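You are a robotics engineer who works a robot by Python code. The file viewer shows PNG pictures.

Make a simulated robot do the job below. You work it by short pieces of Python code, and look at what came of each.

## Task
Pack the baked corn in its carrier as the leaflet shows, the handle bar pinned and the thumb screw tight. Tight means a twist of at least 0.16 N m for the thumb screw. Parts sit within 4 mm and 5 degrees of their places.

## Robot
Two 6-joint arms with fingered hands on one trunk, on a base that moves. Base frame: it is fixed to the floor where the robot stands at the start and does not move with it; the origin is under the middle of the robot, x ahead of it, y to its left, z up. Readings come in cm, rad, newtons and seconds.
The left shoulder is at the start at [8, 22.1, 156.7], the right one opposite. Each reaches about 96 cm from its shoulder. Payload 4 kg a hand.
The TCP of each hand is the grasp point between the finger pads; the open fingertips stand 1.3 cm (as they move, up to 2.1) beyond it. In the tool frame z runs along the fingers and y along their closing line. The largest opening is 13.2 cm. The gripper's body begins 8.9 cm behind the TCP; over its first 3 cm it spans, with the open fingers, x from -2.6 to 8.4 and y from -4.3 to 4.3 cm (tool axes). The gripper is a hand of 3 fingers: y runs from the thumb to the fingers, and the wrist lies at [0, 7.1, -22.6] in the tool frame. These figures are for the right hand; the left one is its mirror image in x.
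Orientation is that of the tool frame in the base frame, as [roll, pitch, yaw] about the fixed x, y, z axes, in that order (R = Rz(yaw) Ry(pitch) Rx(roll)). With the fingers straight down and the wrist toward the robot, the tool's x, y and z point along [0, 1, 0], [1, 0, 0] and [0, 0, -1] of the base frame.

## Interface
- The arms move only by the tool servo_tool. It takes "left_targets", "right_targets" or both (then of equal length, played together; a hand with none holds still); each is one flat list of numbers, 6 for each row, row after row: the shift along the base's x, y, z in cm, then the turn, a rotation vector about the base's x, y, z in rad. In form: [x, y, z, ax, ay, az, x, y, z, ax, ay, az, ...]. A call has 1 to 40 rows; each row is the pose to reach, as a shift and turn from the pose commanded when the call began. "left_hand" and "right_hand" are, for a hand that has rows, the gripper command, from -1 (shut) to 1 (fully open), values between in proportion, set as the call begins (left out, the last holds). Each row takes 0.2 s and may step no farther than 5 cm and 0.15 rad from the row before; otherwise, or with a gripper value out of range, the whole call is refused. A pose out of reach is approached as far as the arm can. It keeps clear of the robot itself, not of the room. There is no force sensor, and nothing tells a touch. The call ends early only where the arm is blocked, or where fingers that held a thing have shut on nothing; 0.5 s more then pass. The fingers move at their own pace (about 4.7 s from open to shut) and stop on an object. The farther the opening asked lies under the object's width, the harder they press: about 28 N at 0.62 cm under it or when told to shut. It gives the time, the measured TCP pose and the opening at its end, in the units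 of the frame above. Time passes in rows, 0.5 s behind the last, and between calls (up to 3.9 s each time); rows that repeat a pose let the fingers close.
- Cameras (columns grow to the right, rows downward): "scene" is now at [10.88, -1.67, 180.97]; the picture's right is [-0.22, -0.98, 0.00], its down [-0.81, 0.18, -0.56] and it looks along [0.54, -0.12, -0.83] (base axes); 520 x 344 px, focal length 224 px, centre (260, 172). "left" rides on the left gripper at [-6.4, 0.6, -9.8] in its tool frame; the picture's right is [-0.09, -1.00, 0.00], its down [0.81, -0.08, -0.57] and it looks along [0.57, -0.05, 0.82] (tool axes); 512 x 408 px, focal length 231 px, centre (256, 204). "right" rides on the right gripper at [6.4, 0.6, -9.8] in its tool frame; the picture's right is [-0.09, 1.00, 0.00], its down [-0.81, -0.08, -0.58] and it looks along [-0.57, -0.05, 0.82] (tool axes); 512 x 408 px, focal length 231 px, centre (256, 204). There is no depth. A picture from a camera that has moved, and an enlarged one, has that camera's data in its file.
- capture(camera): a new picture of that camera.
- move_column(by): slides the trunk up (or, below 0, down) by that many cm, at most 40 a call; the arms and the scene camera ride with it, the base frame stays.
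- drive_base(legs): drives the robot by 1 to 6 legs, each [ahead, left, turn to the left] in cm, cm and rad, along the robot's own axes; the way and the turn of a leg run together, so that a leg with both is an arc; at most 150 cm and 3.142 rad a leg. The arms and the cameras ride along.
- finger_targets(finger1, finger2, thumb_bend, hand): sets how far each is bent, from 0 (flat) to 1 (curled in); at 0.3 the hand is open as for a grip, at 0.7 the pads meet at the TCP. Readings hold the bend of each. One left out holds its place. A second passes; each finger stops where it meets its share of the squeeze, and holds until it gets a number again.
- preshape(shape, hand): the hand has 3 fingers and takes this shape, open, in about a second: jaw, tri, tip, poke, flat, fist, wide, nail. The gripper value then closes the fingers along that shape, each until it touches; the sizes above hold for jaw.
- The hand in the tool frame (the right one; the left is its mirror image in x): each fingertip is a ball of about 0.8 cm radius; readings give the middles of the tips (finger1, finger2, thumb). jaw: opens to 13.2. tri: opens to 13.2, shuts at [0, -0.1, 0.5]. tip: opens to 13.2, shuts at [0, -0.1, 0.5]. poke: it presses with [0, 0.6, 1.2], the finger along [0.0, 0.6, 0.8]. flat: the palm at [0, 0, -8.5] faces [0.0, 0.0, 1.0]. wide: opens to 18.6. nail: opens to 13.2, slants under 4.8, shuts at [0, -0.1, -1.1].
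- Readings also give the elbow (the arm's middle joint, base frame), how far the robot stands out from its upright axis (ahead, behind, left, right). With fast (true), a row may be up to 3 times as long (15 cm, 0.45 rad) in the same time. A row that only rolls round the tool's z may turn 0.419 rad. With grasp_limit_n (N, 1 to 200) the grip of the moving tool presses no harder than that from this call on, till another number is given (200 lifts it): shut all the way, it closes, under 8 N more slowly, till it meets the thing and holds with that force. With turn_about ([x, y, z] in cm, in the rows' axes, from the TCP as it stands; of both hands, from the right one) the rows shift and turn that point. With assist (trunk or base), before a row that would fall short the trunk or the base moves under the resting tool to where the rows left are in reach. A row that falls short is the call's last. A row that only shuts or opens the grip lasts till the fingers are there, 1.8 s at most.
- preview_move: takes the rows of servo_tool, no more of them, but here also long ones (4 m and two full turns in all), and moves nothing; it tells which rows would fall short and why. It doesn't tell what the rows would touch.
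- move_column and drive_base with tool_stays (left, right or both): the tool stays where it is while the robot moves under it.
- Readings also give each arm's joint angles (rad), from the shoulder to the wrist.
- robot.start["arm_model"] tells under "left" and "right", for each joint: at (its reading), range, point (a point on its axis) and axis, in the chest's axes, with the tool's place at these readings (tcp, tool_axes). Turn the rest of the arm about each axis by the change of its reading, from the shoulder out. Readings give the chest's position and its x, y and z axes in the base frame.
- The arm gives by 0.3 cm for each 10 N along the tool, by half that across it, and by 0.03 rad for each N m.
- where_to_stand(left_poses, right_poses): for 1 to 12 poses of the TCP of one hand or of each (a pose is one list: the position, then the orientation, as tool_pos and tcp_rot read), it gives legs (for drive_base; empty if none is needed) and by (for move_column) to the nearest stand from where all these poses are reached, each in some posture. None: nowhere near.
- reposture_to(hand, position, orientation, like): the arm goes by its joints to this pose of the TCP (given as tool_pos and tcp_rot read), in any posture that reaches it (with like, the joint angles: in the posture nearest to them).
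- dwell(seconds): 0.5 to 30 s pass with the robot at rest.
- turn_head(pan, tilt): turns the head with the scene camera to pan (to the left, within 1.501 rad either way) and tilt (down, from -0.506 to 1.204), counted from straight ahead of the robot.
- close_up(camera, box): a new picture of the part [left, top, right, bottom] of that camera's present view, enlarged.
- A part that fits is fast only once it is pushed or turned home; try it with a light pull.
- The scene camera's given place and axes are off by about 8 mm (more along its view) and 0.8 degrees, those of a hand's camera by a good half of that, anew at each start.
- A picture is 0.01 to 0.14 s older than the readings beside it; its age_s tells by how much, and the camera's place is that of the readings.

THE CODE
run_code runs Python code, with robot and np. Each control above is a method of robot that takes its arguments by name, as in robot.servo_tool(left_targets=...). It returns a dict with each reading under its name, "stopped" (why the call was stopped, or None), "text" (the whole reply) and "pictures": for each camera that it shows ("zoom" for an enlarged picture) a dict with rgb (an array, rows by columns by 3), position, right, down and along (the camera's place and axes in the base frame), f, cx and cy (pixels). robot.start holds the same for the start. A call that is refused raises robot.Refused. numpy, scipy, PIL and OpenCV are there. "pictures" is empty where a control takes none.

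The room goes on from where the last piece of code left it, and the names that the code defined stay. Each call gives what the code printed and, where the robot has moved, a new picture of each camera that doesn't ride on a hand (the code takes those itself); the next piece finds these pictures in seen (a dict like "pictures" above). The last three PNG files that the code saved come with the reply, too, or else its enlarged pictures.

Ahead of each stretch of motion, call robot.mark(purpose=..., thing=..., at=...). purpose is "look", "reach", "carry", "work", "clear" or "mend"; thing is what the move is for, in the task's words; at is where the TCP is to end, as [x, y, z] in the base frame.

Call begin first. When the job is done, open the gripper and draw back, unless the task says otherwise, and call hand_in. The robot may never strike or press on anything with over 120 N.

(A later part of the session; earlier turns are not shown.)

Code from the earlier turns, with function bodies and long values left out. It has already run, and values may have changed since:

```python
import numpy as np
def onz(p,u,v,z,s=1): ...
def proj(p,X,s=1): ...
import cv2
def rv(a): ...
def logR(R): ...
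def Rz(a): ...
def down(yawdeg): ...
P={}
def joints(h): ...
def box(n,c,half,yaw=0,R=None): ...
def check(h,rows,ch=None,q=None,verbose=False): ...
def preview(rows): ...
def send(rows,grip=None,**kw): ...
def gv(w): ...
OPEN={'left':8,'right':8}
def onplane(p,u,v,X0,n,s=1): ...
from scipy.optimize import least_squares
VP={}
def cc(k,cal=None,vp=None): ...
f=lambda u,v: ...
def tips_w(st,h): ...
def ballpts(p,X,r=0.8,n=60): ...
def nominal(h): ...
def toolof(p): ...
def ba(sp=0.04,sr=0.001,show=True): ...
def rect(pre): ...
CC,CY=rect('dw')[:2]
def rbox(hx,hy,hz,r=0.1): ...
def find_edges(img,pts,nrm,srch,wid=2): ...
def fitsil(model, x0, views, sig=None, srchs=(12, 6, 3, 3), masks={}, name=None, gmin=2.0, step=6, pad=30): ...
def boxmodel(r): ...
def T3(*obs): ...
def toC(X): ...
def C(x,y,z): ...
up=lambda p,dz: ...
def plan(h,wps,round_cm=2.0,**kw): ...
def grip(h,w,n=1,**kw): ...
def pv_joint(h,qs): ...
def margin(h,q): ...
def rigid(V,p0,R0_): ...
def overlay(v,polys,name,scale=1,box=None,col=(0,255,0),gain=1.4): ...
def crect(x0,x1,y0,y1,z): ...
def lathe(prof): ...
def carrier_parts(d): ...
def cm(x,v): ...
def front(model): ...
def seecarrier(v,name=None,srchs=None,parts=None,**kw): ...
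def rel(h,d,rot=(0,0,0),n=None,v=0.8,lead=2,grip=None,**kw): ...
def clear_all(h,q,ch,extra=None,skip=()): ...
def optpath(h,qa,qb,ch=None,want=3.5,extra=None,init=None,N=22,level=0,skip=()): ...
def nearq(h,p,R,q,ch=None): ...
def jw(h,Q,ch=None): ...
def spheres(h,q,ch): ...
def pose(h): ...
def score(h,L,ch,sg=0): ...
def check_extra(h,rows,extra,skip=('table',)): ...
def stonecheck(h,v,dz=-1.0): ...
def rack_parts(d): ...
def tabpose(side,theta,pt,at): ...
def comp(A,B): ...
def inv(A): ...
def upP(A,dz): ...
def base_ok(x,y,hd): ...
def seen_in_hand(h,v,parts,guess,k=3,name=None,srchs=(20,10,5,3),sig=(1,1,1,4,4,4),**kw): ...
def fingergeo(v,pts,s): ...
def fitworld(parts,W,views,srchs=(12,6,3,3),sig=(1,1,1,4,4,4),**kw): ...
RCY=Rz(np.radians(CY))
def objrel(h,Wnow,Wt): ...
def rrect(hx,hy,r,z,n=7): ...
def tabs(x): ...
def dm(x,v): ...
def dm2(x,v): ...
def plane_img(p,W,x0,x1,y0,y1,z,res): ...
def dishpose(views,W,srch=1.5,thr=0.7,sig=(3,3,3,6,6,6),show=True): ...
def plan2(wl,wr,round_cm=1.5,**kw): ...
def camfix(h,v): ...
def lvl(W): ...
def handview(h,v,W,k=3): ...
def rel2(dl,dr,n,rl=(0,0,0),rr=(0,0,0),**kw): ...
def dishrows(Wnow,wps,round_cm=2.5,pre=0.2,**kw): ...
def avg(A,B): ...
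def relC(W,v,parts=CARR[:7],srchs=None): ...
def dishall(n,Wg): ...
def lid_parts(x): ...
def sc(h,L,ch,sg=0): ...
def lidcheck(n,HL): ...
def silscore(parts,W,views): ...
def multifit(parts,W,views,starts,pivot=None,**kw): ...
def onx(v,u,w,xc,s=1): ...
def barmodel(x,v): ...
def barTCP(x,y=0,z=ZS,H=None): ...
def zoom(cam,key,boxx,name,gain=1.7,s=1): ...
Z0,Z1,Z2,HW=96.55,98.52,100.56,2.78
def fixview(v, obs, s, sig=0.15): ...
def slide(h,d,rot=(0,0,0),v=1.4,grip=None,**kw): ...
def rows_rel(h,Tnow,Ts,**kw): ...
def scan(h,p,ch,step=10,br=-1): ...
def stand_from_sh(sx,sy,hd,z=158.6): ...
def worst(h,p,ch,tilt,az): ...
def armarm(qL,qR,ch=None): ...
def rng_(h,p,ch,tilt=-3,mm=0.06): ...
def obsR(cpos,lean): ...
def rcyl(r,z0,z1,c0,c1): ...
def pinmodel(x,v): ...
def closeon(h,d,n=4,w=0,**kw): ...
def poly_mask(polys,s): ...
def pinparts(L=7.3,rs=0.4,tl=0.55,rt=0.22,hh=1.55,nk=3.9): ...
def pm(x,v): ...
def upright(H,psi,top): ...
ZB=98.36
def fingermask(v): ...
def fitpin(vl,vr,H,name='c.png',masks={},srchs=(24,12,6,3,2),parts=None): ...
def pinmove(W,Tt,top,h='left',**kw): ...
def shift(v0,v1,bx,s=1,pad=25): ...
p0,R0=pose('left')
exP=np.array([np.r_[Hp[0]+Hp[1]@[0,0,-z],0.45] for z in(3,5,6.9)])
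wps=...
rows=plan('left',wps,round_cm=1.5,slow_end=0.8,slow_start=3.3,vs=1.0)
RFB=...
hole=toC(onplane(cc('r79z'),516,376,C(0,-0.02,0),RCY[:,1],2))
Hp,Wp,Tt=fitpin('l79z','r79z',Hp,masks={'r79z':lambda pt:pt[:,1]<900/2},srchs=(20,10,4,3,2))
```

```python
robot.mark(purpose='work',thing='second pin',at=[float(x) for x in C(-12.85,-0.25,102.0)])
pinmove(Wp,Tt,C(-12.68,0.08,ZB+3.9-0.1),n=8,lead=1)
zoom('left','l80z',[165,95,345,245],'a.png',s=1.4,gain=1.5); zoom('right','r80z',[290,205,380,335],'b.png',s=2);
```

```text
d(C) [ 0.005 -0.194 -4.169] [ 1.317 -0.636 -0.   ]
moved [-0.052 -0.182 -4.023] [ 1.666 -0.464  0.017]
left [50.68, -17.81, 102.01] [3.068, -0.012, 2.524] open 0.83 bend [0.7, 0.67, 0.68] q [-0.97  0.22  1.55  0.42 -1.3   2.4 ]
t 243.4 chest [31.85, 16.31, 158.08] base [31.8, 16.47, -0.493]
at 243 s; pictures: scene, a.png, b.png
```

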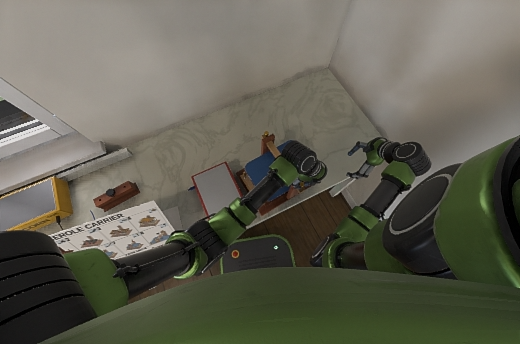

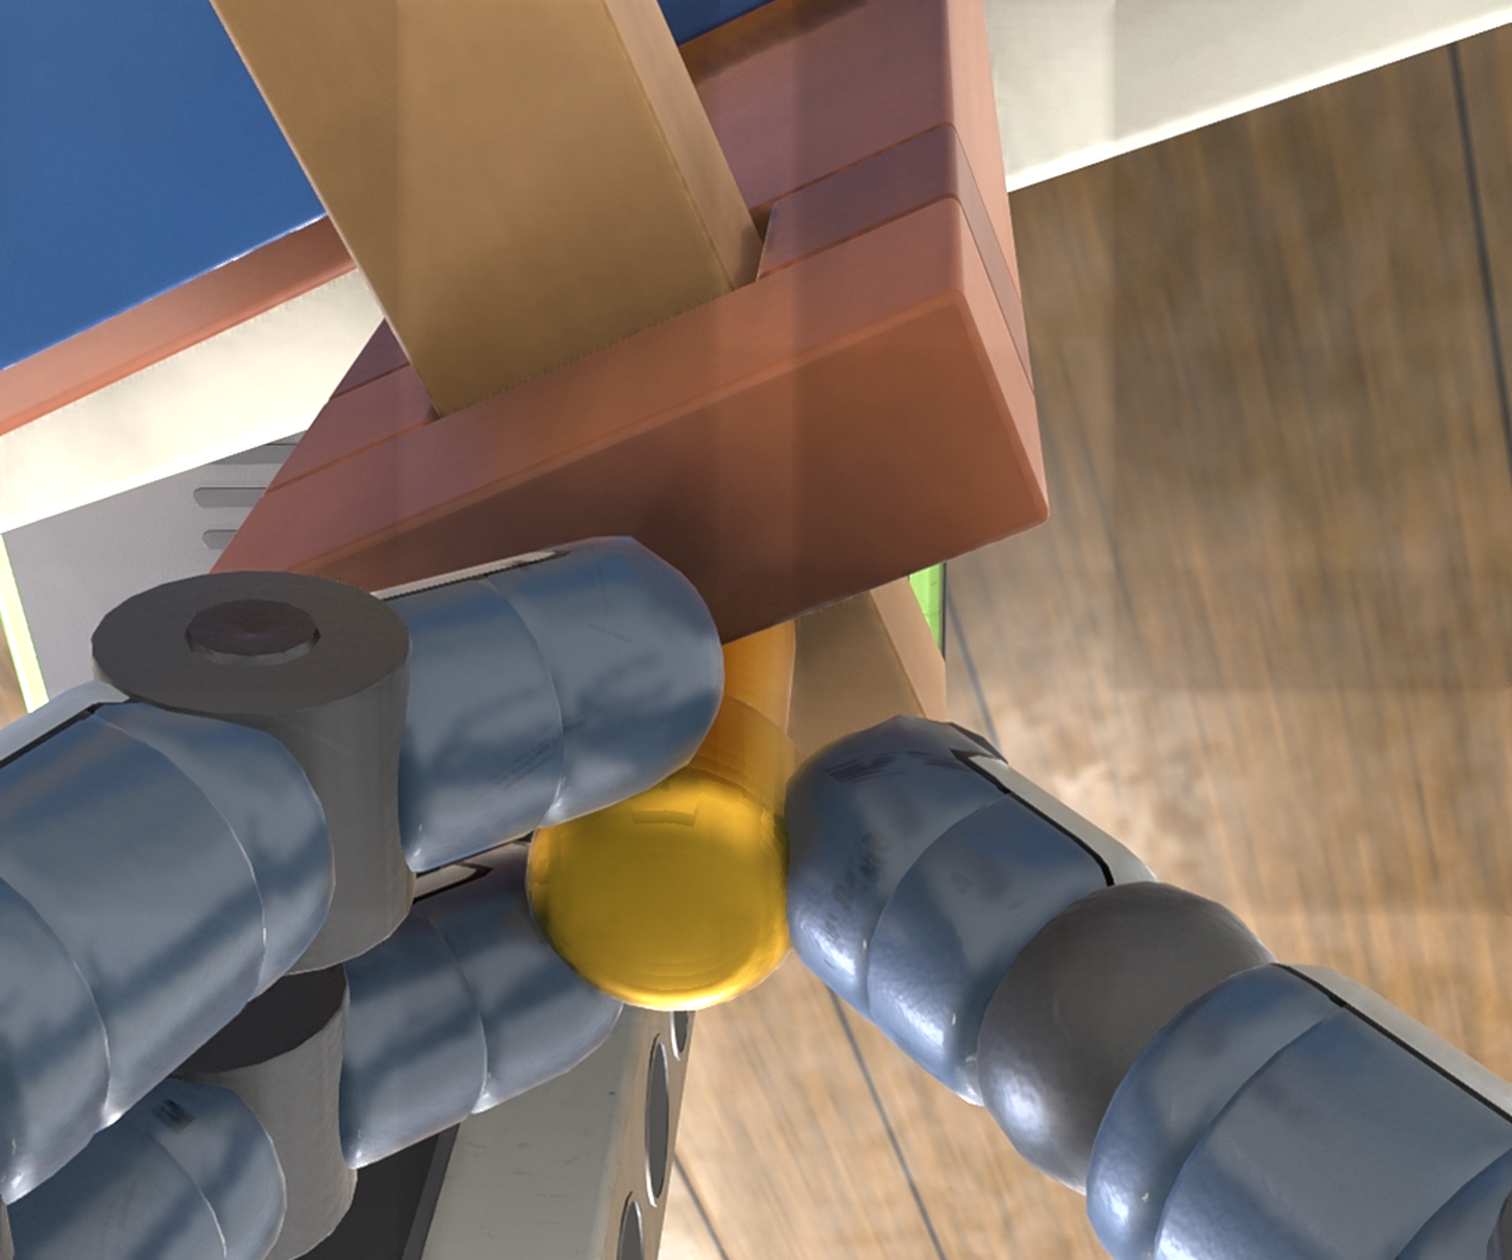

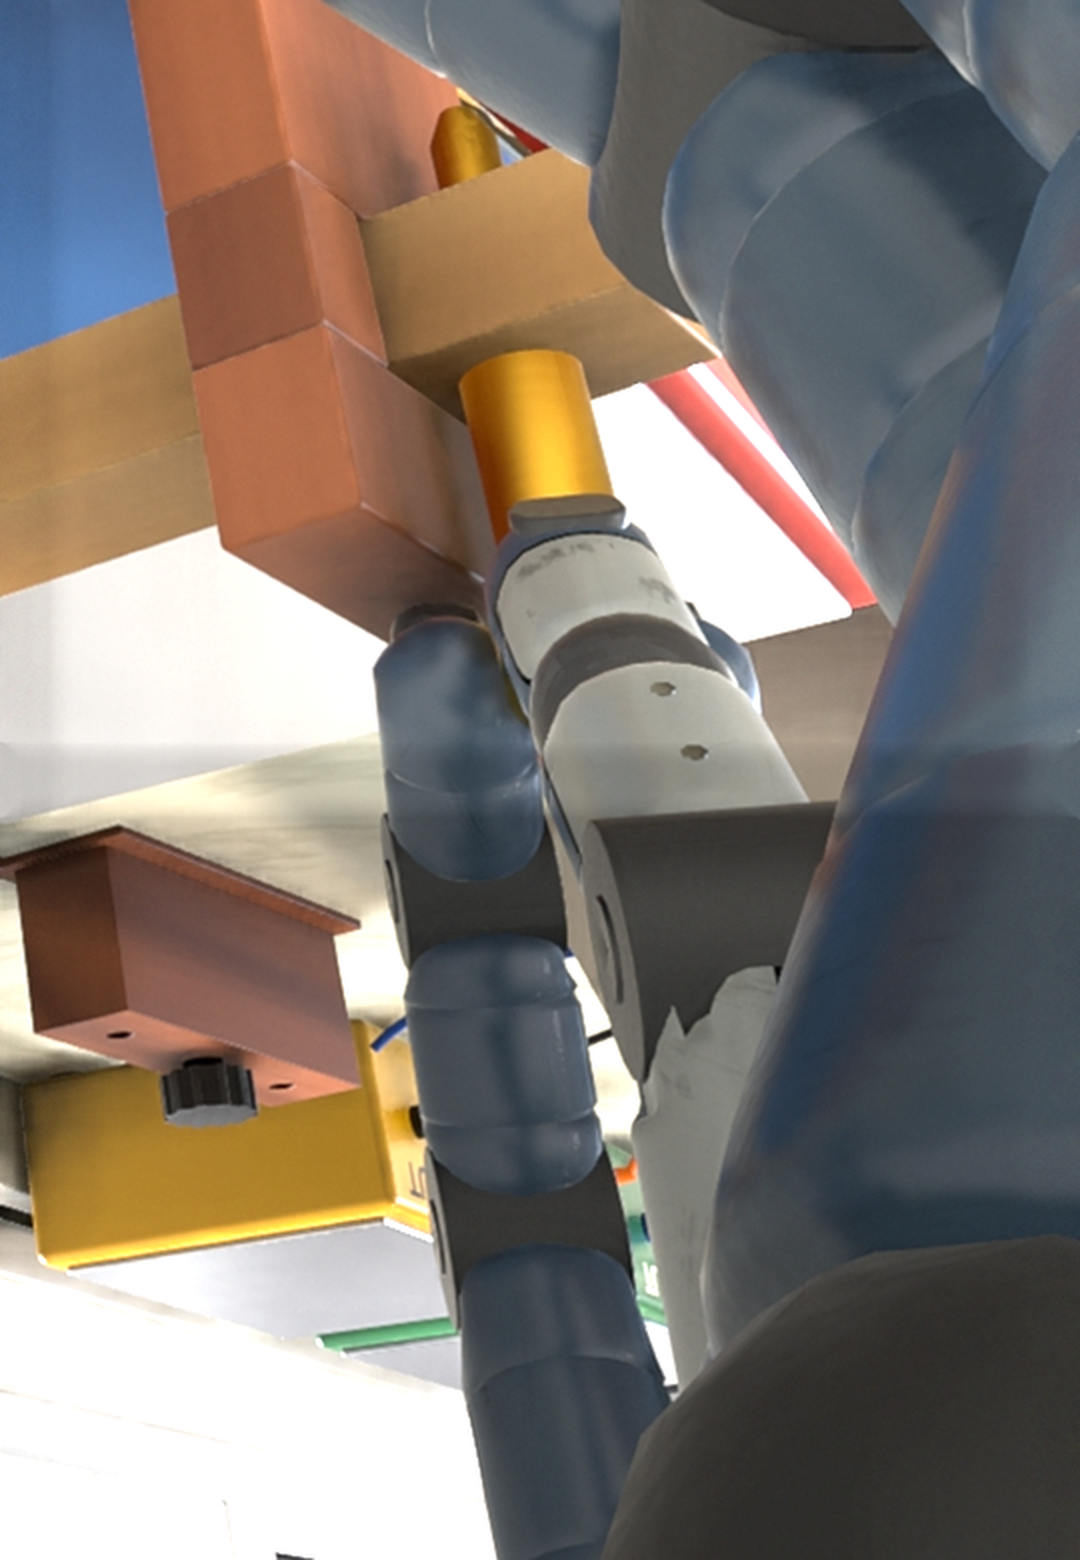

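```python
robot.mark(purpose='clear',thing='second pin',at=[float(x) for x in C(-12.8,-0.3,106.5)])
closeon('left',[0,0,0.15],n=3,w=2.9)
box('pinF',C(-12.7,0,100.3),(0.9,0.9,2),CY); box('pins',(99.4,46,84),(1.3,1.3,4.05),-4)
zoom('right','r81z',[290,205,380,335],'b.png',s=1.5)
def knobmodel(x,v):
    o=np.array([x[0],x[1],x[2]])
    if v=='r76z': o=o+[x[6],0,x[7]]
    if v=='l67': o=o+[x[8],x[9],0]
    a=np.radians(x[5]+np.repeat(np.arange(12)*30,2)+np.tile([-5,5],12)); ring=np.c_[x[3]*np.cos(a),x[3]*np.sin(a),0*a]
    return [np.r_[ring,ring-[0,0,x[4]]]+o]
print([onz(cc('l76z'),u/1.2,w/1.2,88.05) for u,w in [(508,783),(469,894),(490,896)]],onz(cc('l76z'),563/1.2,999/1.2,86.28))
a_=onz(cc('l76z'),479/1.2,895/1.2,88.05)-onz(cc('l76z'),508/1.2,785/1.2,88.05); a0=np.degrees(np.arctan2(a_[1],a_[0]))%30
xk=fitsil(knobmodel,[99.53,45.97,88.08,1.8,1.4,a0,0,0,-0.15,0.03],['l76z','r76z','l67'],sig=[.3,.3,.1,.1,.2,5,.3,.3,.15,.1],srchs=(10,5,3,2),name='a.png',step=4)
```

```text
left [50.7, -17.79, 102.03] [3.068, -0.011, 2.524] open 2.99 bend [0.62, 0.61, 0.61] q [-0.97  0.22  1.55  0.42 -1.3   2.4 ]
t 244.6 chest [31.85, 16.31, 158.07] base [31.8, 16.47, -0.493]
[[-1.18, 2.15, 0.5], [1.2, 2.26, 0.51], [-0.02, -2.34, 0.45]] None
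[array([99.614, 45.859, 88.05 ]), array([98.741, 44.268, 88.05 ]), array([98.986, 44.177, 88.05 ])] [99.146 40.437 86.28 ]
fit [99.548 45.942 88.066  1.713  1.589  8.566 -0.226 -0.186 -0.238  0.026] n 220 inl 0.95
at 245 s; pictures: scene, b.png, a.png
```

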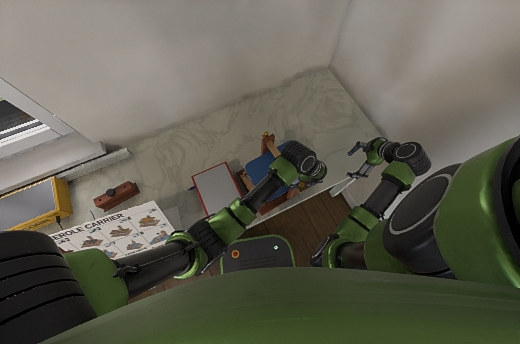

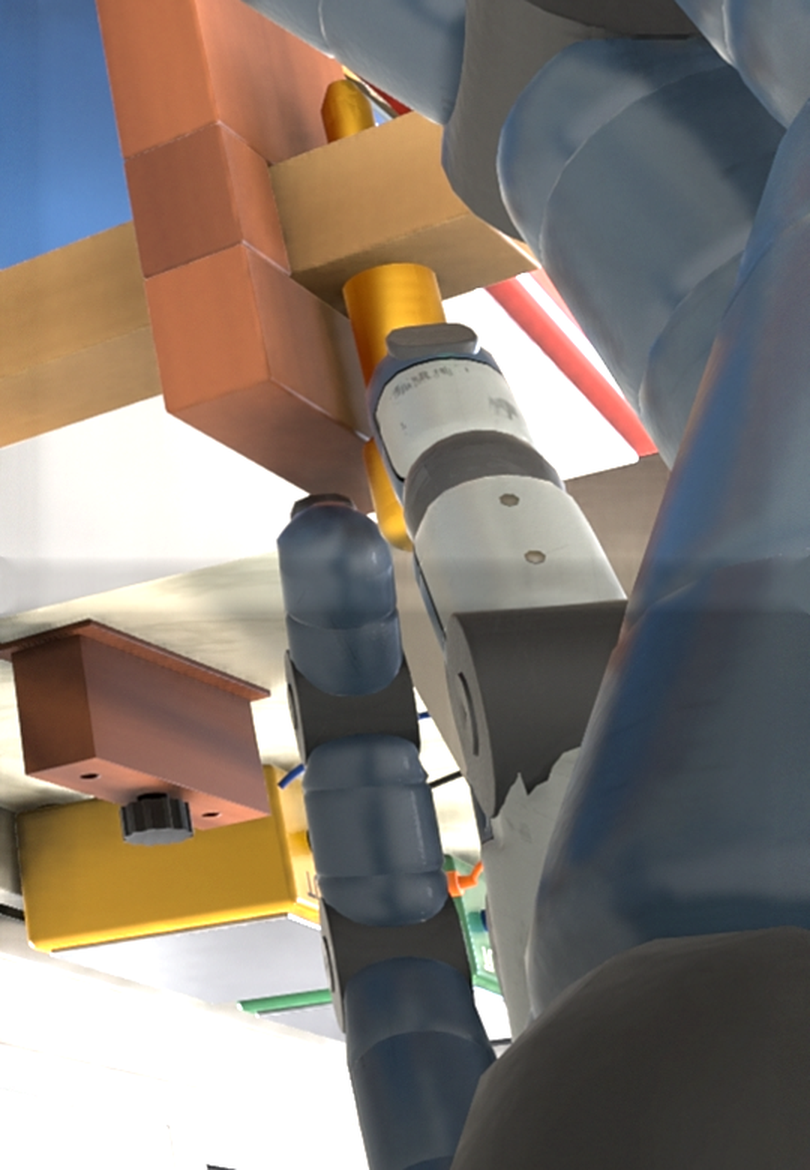

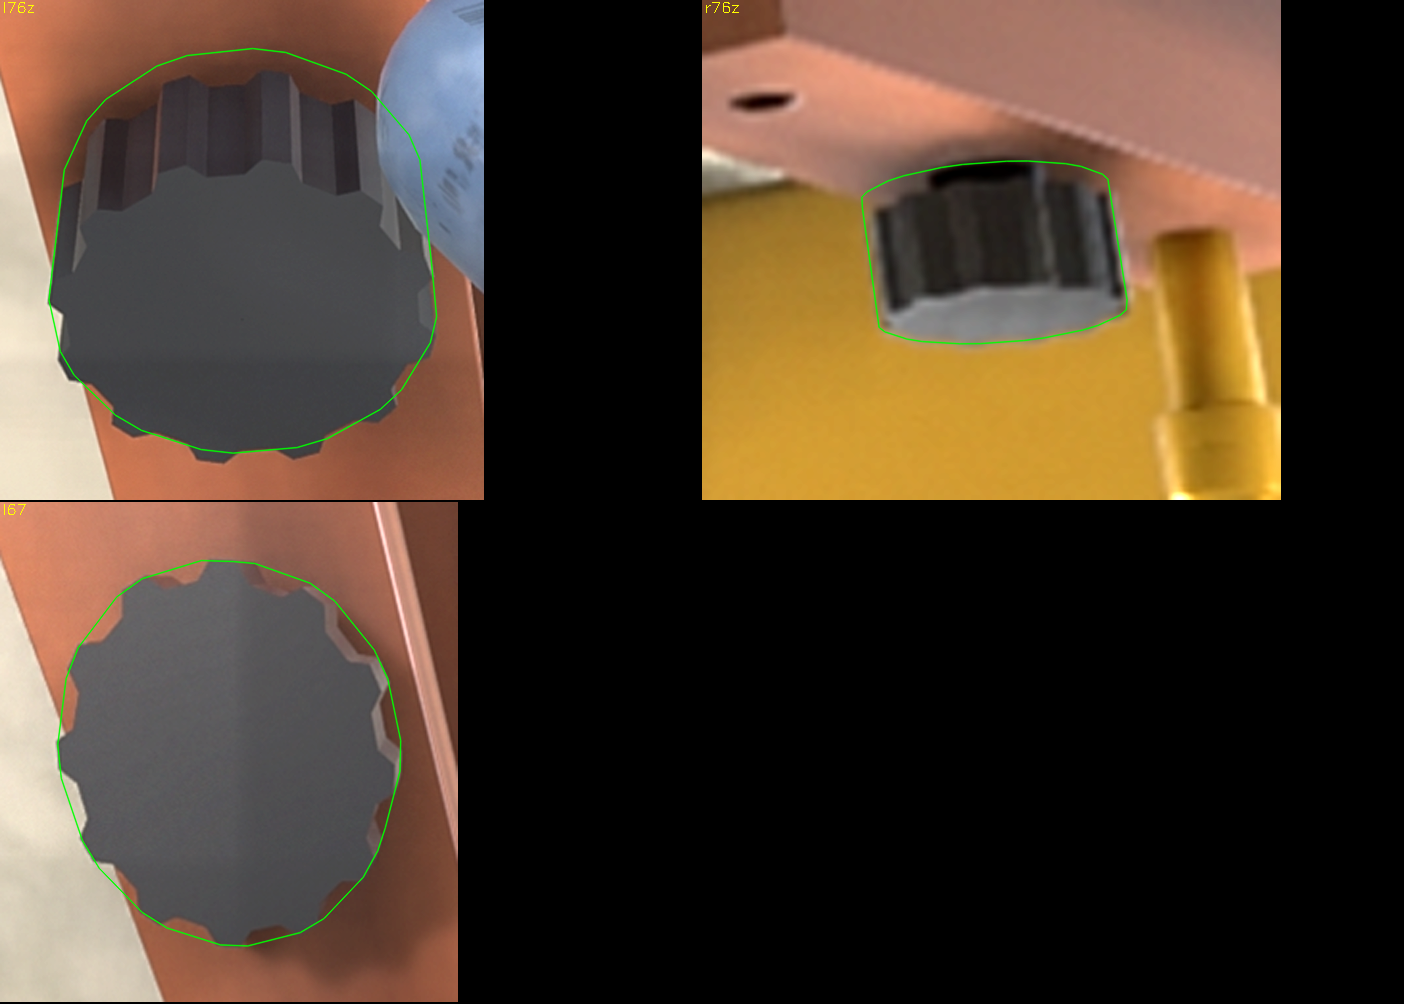

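```python
RS=down(160); gS=np.array([99.45,45.95,87.45])-RS@[0,0.1,0.43]
p0,R0=pose('left'); OPEN['left']=4.6
rows=plan('left',[(up(p0,4.5),R0),(np.array([80,13,104.5]),down(110)),(up(gS,9),RS),(up(gS,3.3),RS)],round_cm=1.5,slow_end=0.5,vs=1.2); preview(rows); check('left',rows['left'][3:-2])
robot.mark(purpose='reach',thing='thumb screw',at=[float(x) for x in gS])
send(rows,grip={'left':gv(4.6)})
zoom('left','l82z',[185,110,325,240],'a.png',s=1.4,gain=1.8); zoom('right','r82z',[185,205,380,335],'b.png',s=1.3); zoom('scene','s82',[85,160,150,215],'c.png',s=3);
```

```text
left 24 rows; margin(j,row) (0.23, 1, 10) clear (1.2, 'tip-pinF', 0) maxstep 0.13 sing 0.91 q_end [ 0.84  0.27  1.14  0.55 -0.91  2.21]
every row is in reach
left fingertips at the last pose, as now bent (base frame): [[97.9, 47.7, 90.7], [97.0, 45.5, 90.7], [101.7, 45.1, 90.8]]
left 19 rows; margin(j,row) (0.23, 1, 7) clear (4.5, 'tip-postF', 0) maxstep 0.31 sing 1.01 q_end [ 0.84  0.24  1.27  0.52 -1.01  2.27]
left err [-0.054  0.091  0.062] [ 0.368 -0.112  0.147]
left [99.49, 46.02, 91.35] [-3.141, 0.008, -1.916] open 4.66 bend [0.56, 0.56, 0.56] q [ 0.84  0.26  1.16  0.54 -0.92  2.22]
t 250.5 chest [31.93, 16.5, 158.19] base [31.8, 16.47, -0.493]
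at 250 s; pictures: scene, a.png, b.png, c.png
```

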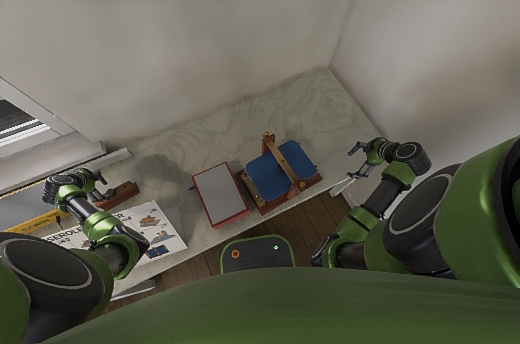

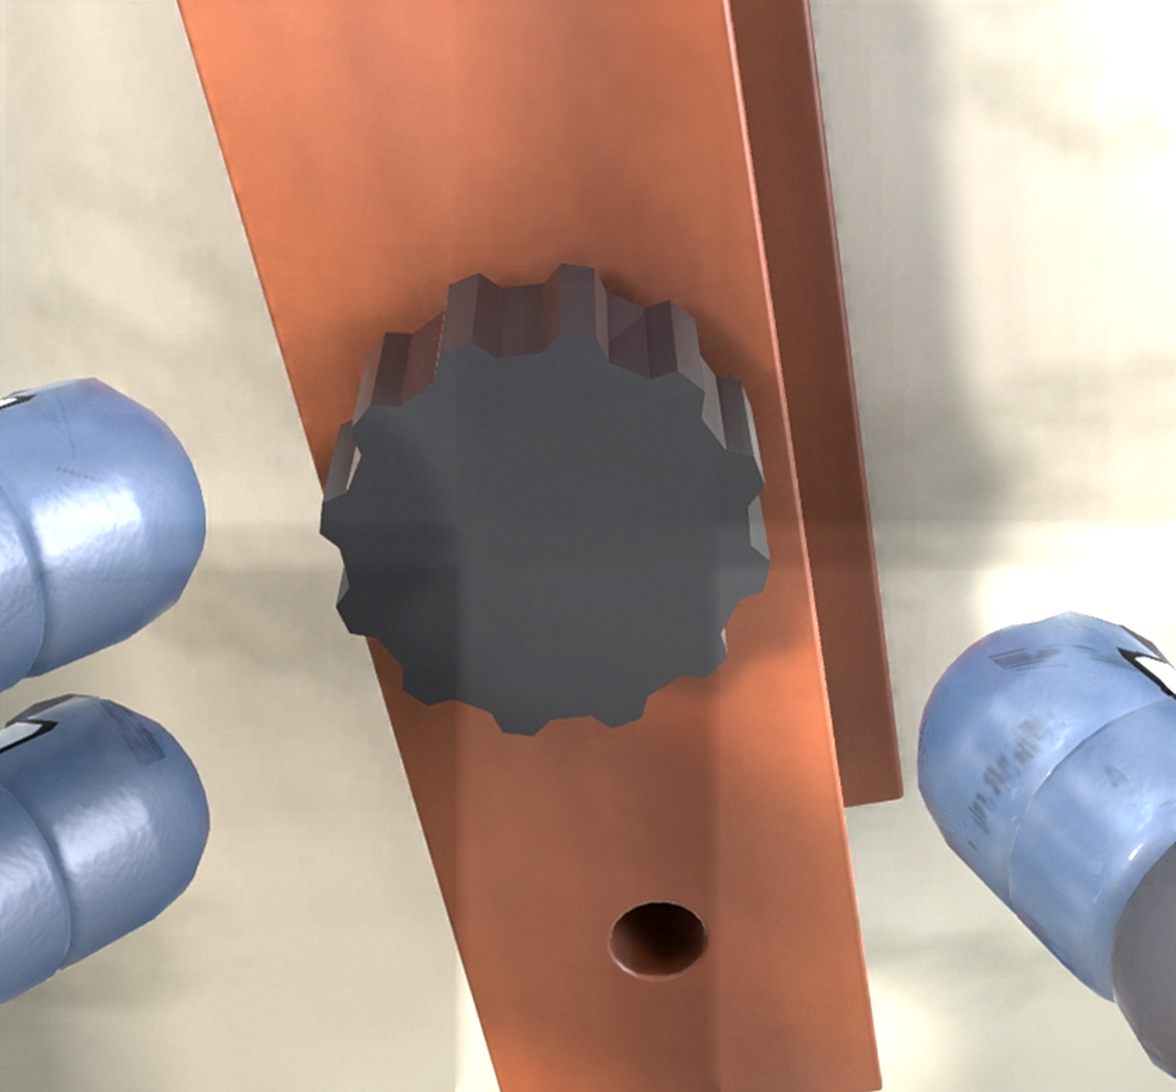

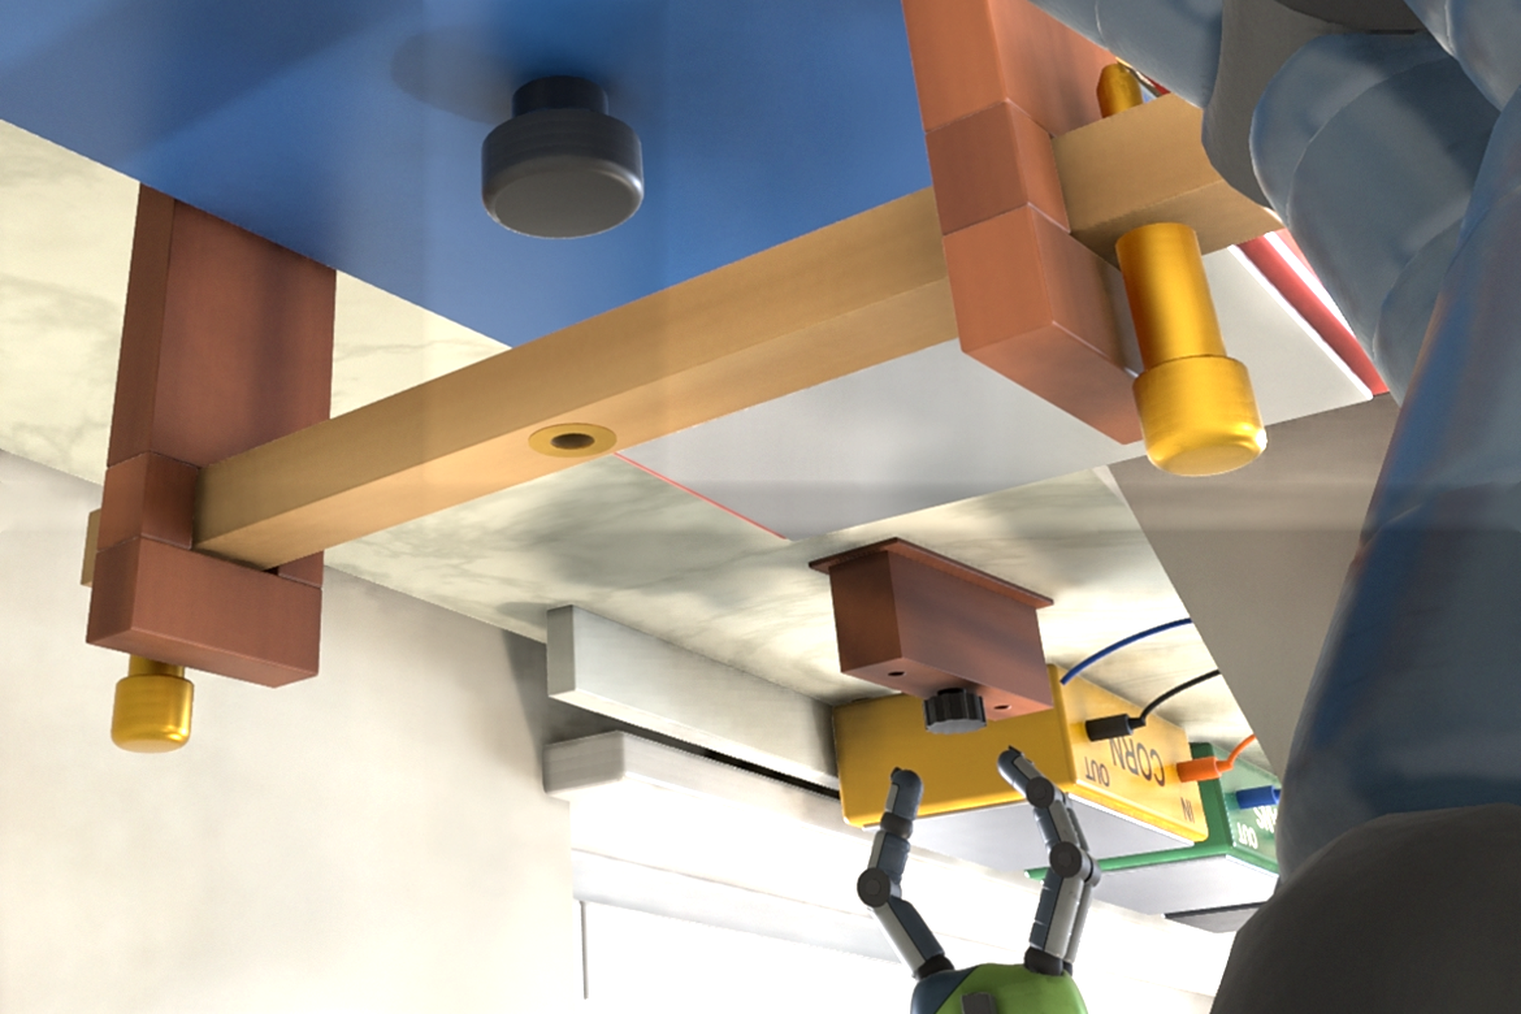

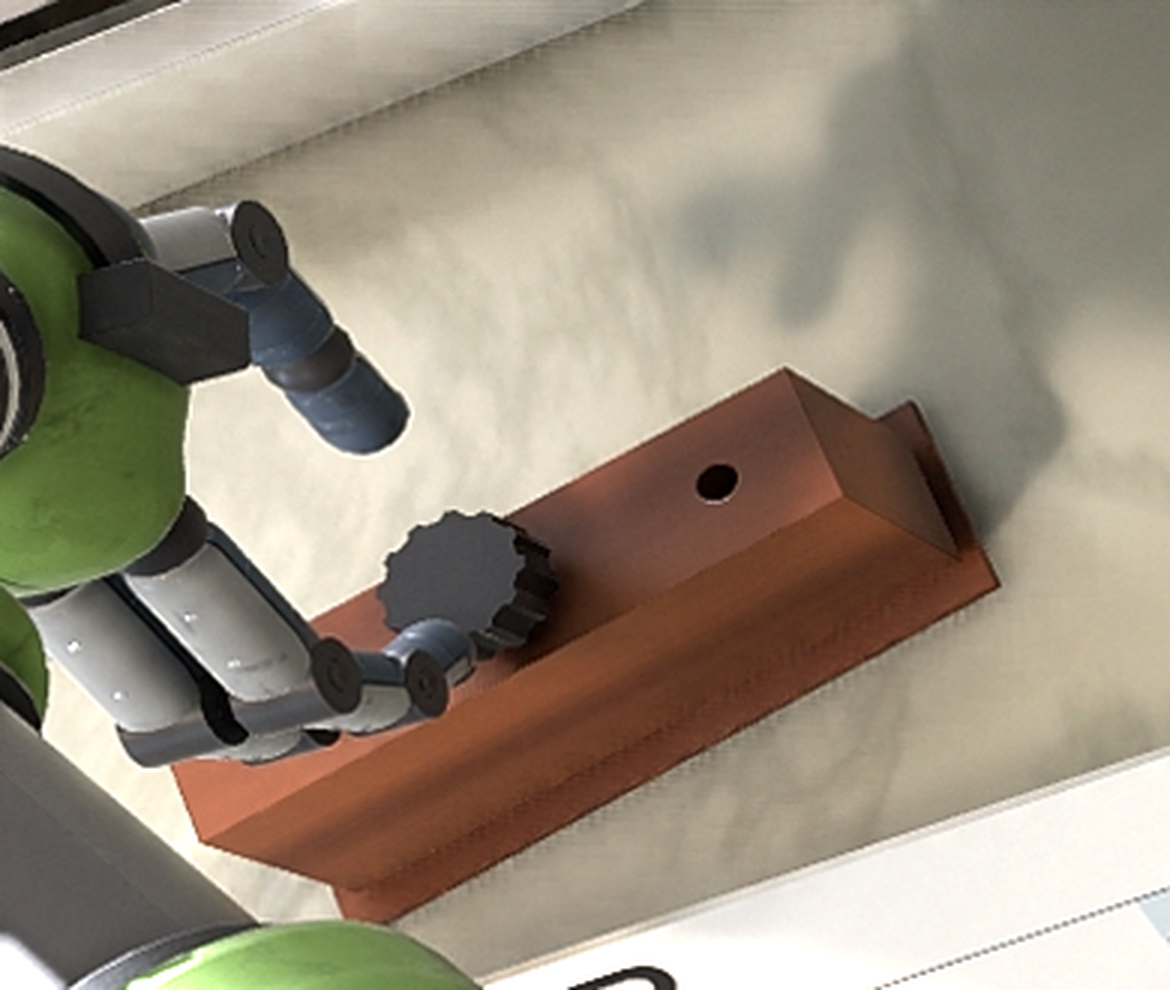

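```python
TE=np.array([(578,336),(688,379),(760,472),(767,577),(717,665),(626,723),(519,734),(414,696),(343,620),(322,516),(363,414),(459,347)])/1.4
for z in(87.9,88.05,88.2):
    X=np.array([onz(cc('l82z'),*t,z) for t in TE]); c=X.mean(0); print(z,c,np.linalg.norm(X-c,axis=1).mean(),np.linalg.norm(X-c,axis=1).std())
h1=onz(cc('l82z'),658.5/1.4,941/1.4,86.28); h2=onz(cc('l76z'),563/1.2,999/1.2,86.28); print(h1,h2); VP['l76z']=np.r_[h1-h2,0,0,0]
for a,b in [((519,734),(480,895)),((626,723),(549,891)),((578,336),(524,669)),((459,347),(446,673)),((578,265),(526,602))]: print(T3(('l82z',*a,1.4),('l76z',*b,1.2)))
h3=onz(cc('s82'),716/3,482/3,86.28); VP['s82']=np.r_[h1-h3,0,0,0]; print(h3,T3(('l82z',*proj(cc('l82z'),c)),('s82',451,580,3)))
```

```text
87.9 [99.355 45.88  87.9  ] 1.7363306371406175 0.0064688609292834305
88.05 [99.378 45.955 88.05 ] 1.7168975905615176 0.006396461310762798
88.2 [99.401 46.03  88.2  ] 1.6974645439824168 0.006324061692237943
[98.998 40.548 86.28 ] [99.146 40.437 86.28 ]
(array([98.741, 44.452, 88.187]), array([0.01, 0.01]))
(array([99.591, 44.339, 88.201]), array([0., 0.]))
(array([100.038,  47.538,  88.092]), array([0.02, 0.02]))
(array([99.179, 47.664, 88.056]), array([0.02, 0.02]))
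(array([100.068,  47.587,  86.783]), array([0., 0.]))
[99.02  40.403 86.28 ] (array([99.366, 46.019, 88.125]), array([0.03, 0.03]))
at 250 s; pictures: none, as the robot has not moved
```

```python
Tn=toolof(P['l82z']); KW=np.array([99.39,46.0,88.13]); gS=KW-RS@[0,0.08,-0.17]
rel('left',gS-Tn[0],np.degrees(logR(RS@Tn[1].T)),n=4,lead=2)
zoom('left','l83z',[175,125,335,265],'a.png',s=1.4,gain=1.8);
```

```text
moved [-0.028 -0.184 -3.218] [-0.771 -0.024 -0.149]
left [99.52, 45.72, 88.09] [-3.137, -0.006, -1.919] open 4.66 bend [0.56, 0.56, 0.56] q [ 0.85  0.29  1.02  0.61 -0.83  2.13]
t 251.7 chest [31.94, 16.5, 158.19] base [31.8, 16.47, -0.493]
at 252 s; pictures: scene, a.png
```

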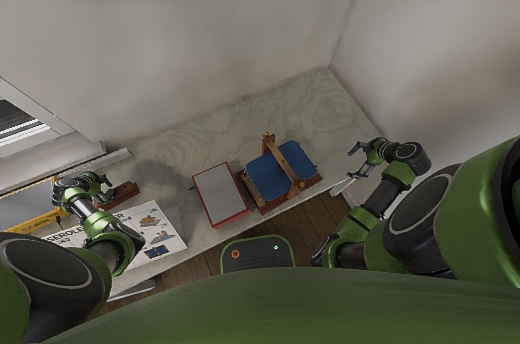

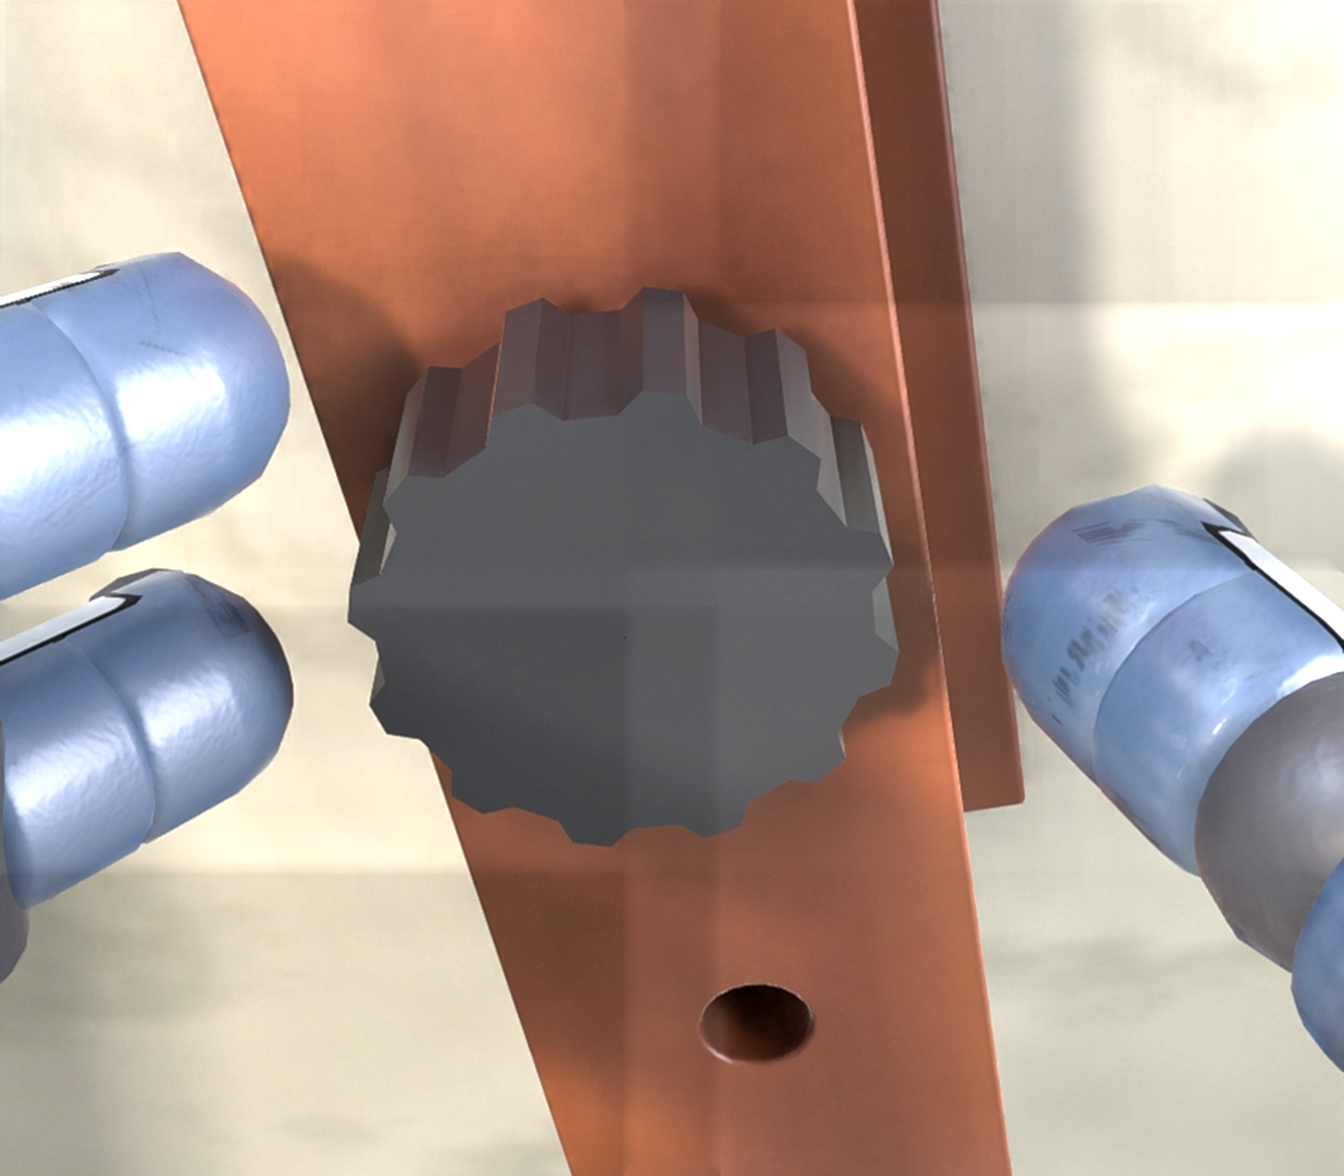

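```python
TE=np.array([(663,392),(805,447),(884,549),(895,668),(835,768),(726,831),(591,844),(467,804),(378,720),(351,603),(393,492),(513,408)])/1.4
Tn=toolof(P['l83z'])
for z in(88.0,88.13,88.26):
    X=np.array([onz(cc('l83z'),*t,z) for t in TE]); c=X.mean(0); print(z,c,np.linalg.norm(X-c,axis=1).mean(),Tn[1].T@(c-Tn[0]))
for uv in [(641,390),(685,394),(620,414),(702,425),(565,420),(753,443)]:
    a_=onz(cc('l83z'),uv[0]/1.4,uv[1]/1.4,z)-c; print(np.linalg.norm(a_),np.degrees(np.arctan2(a_[1],a_[0])))
```

```text
88.0 [99.334 45.994 88.   ] 1.7280533697032732 [-0.041  0.089 -0.042]
88.13 [99.36 46.08 88.13] 1.7056957145437364 [-0.129  0.093 -0.172]
88.26 [99.385 46.165 88.26 ] 1.683338059384197 [-0.218  0.098 -0.303]
1.6855056992335493 71.1887620127287
1.6940707963478019 62.74802228324027
1.5307860705057388 75.31713816134682
1.5280000515947727 57.60387747635411
1.528177057474061 87.1309649138123
1.535887682897386 45.77279115311926
at 252 s; pictures: none, as the robot has not moved
```

```python
def knob_outline():
    pts=[]
    for k in range(12):
        for a,r in((-9.1,1.553),(-4.2,1.712),(4.2,1.712),(9.1,1.553)): pts.append([r*np.cos(np.radians(30*k+a)),r*np.sin(np.radians(30*k+a)),0])
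    return np.array(pts)
KO=knob_outline(); KA,KB=KO,np.roll(KO,-1,0); KM=np.r_[KA*.7+KB*.3,KA*.3+KB*.7]; KD=np.r_[KB-KA,KB-KA]
def fitknob(v,H0,name=None,sig=(.3,.3,.3,1.,1.,30),verbose=True,wide=0.0):
    # pose of the knob's top face in the tool frame of view v; knob axis starts as world up
    Tt=toolof(P[v]); c_=cc(v,vp=np.zeros(6)); img=P[v]['rgb']; o=Tt[0]+Tt[1]@H0
    g=cv2.GaussianBlur(img.astype(np.float32),(0,0),2.0); gx=cv2.Sobel(g,cv2.CV_32F,1,0); gy=cv2.Sobel(g,cv2.CV_32F,0,1)
    def geo(x):
        R=rv(np.radians([x[3],x[4],0]))@Rz(np.radians(x[5])); X=KM@R.T+o+x[:3]; uv=proj(c_,X); d=proj(c_,X+0.01*KD@R.T)-uv; d/=np.linalg.norm(d,axis=1)[:,None]; return uv,np.c_[d[:,1],-d[:,0]]
    def score(uv,n):
        i=np.clip(uv[...,1].astype(int),0,img.shape[0]-1); j=np.clip(uv[...,0].astype(int),0,img.shape[1]-1); G=gx[i,j]*n[:,:1]+gy[i,j]*n[:,1:]; G2=-gx[i,j]*n[:,1:]+gy[i,j]*n[:,:1]
        return np.sqrt(np.clip(np.linalg.norm(G,axis=-1)-1.5*np.linalg.norm(G2,axis=-1),0,40)).sum(-1)
    best=(-1,); rr=int(24+wide*100); S=np.array([(a,b) for a in range(-rr,rr+1,3) for b in range(-rr,rr+1,3)]); al=o-c_['position']; dist=np.linalg.norm(al); al/=dist
    for dz in np.arange(-0.3-wide,0.31+wide,0.15):
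        for a in range(0,30,2):
            uv,n=geo(np.r_[al*dz,0,0,a]); s_=score(uv[None]+S[:,None],n); k=s_.argmax()
            if s_[k]>best[0]: best=(s_[k],np.r_[al*dz+(c_['right']*S[k,0]+c_['down']*S[k,1])*dist/c_['f'],0,0,a])
    x=best[1]; x0=x.copy()
    for sr in(5,3,2):
        uv,n=geo(x); off,gg=find_edges(img,uv,n,sr); e=uv+n*off[:,None]; ok=gg>0.8
        def res(y):
            r=((geo(y)[0]-e)*n).sum(1)[ok]; return np.r_[np.sign(r)*np.sqrt(np.log1p((r/0.8)**2)),(y-x0)/np.array(sig)]
        s=least_squares(res,x); x=s.x
    R=rv(np.radians([x[3],x[4],0]))@Rz(np.radians(x[5])); W=(o+x[:3],R); H=comp(inv(Tt),W); psi=np.degrees(np.arctan2(Tt[1][1,1],Tt[1][0,1]))
    if verbose: print('knob in tool',H[0],'axis',H[1][:2,2],'world(C)',toC(W[0]),'ang %.1f rel %.1f psi %.1f'%(x[5]%30,(x[5]-psi)%30,psi),'inl',int((np.abs(s.fun[:-6])<1).sum()))
    if name: overlay(v,[np.r_[KO,KO[:1]]@R.T+W[0]+VP.get(v,np.zeros(6))[:3]],name,1,gain=1.8)
    return H,W,x[5]%30,(x[5]-psi)%30
Hk,Wk,_,_=fitknob('l83z',np.array([-0.1,0.1,-0.15]))
closeon('left',RS@[Hk[0][0],0,0],n=3,grasp_limit_n=14)
zoom('left','l84z',[175,125,335,265],'a.png',s=1.4,gain=1.8)
Hk,Wk,_,_=fitknob('l84z',np.array([0,0.1,-0.15]),name='b.png'); print(Wk[1][:,2])
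```

```text
knob in tool [-0.125  0.095 -0.177] axis [ 0.007 -0.003] world(C) [29.027 68.225 88.135] ang 6.6 rel 26.7 psi 159.9 inl 96
left [99.63, 45.93, 88.08] [-3.137, -0.006, -1.919] open 2.58 bend [0.62, 0.62, 0.62] q [ 0.85  0.29  1.02  0.61 -0.84  2.13]
t 252.9 chest [31.92, 16.49, 158.2] base [31.8, 16.47, -0.493]
[[-1.21, 2.07, 0.62], [1.18, 2.07, 0.53], [0.04, -2.4, 0.49]] None
knob in tool [-0.01   0.03  -0.105] axis [ 0.005 -0.016] world(C) [29.098 68.136 88.258] ang 7.3 rel 27.2 psi 160.1 inl 91
[ 0.012 -0.003  1.   ]
at 253 s; pictures: scene, a.png, b.png
```

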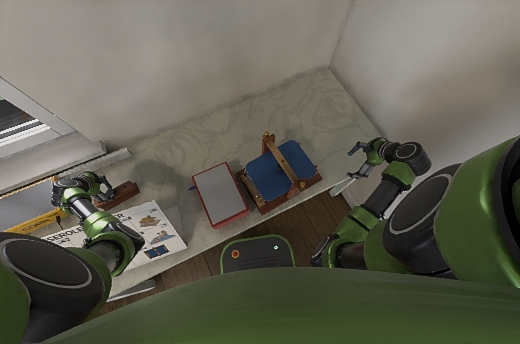

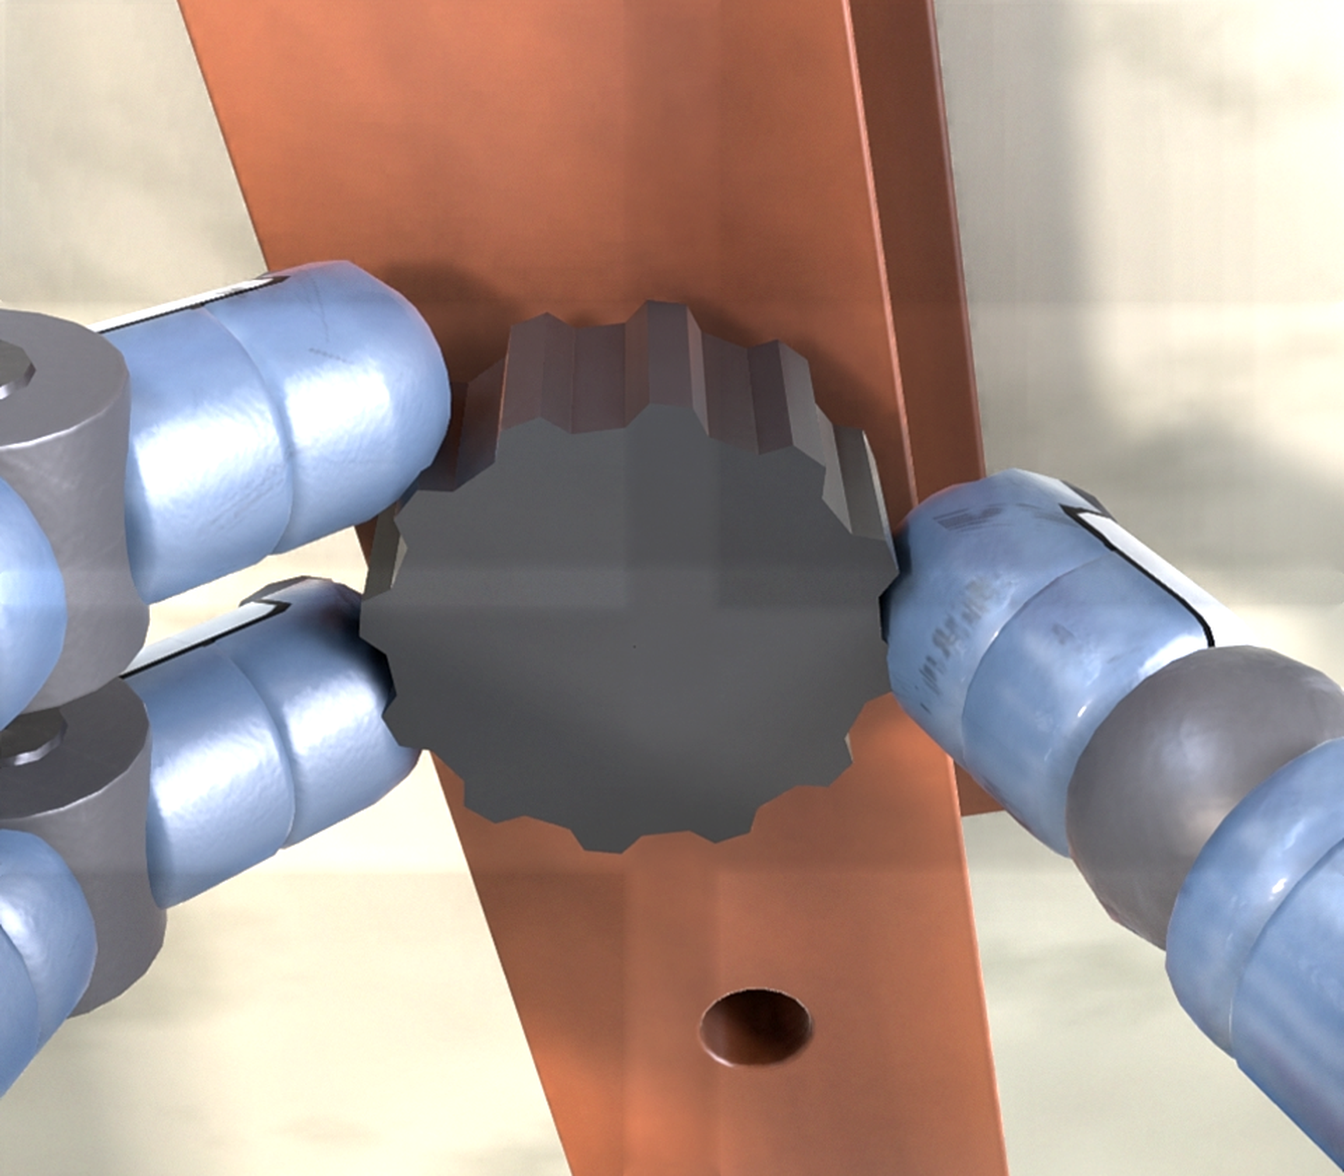

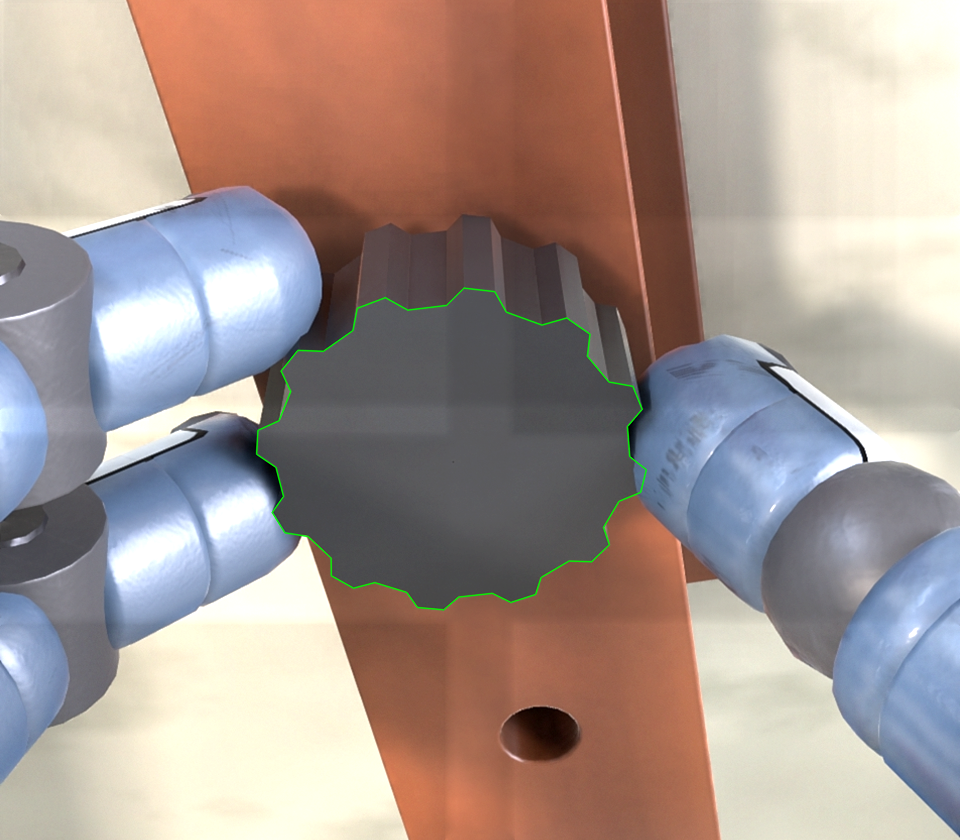

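```python
robot.mark(purpose='carry',thing='thumb screw',at=[float(x) for x in C(0,0,102)])
slide('left',np.array([-0.03,0.01,8.0]),v=1.4)
zoom('left','l85z',[175,95,335,265],'a.png',s=1.2,gain=1.8); zoom('right','r85z',[275,270,345,340],'b.png',s=3); zoom('scene','s85',[85,160,150,215],'c.png',s=3)
Hk,Wk,_,_=fitknob('l85z',Hk[0]); print(Wk[1][:,2])
```

```text
moved(C) [ 0.062 -0.031  7.945] [ 0.043 -0.038 -0.005] at [29.281 68.082 96.061] None
left [99.67, 45.86, 96.12] [-3.137, -0.006, -1.918] open 2.68 bend [0.64, 0.63, 0.61] q [ 0.85  0.23  1.34  0.51 -1.06  2.3 ]
t 254.8 chest [31.92, 16.5, 158.19] base [31.8, 16.47, -0.493]
knob in tool [ 0.015  0.031 -0.199] axis [0.015 0.013] world(C) [29.168 68.115 96.201] ang 5.7 rel 25.7 psi 160.0 inl 88
[-0.02  -0.004  1.   ]
at 255 s; pictures: scene, a.png, b.png, c.png
```

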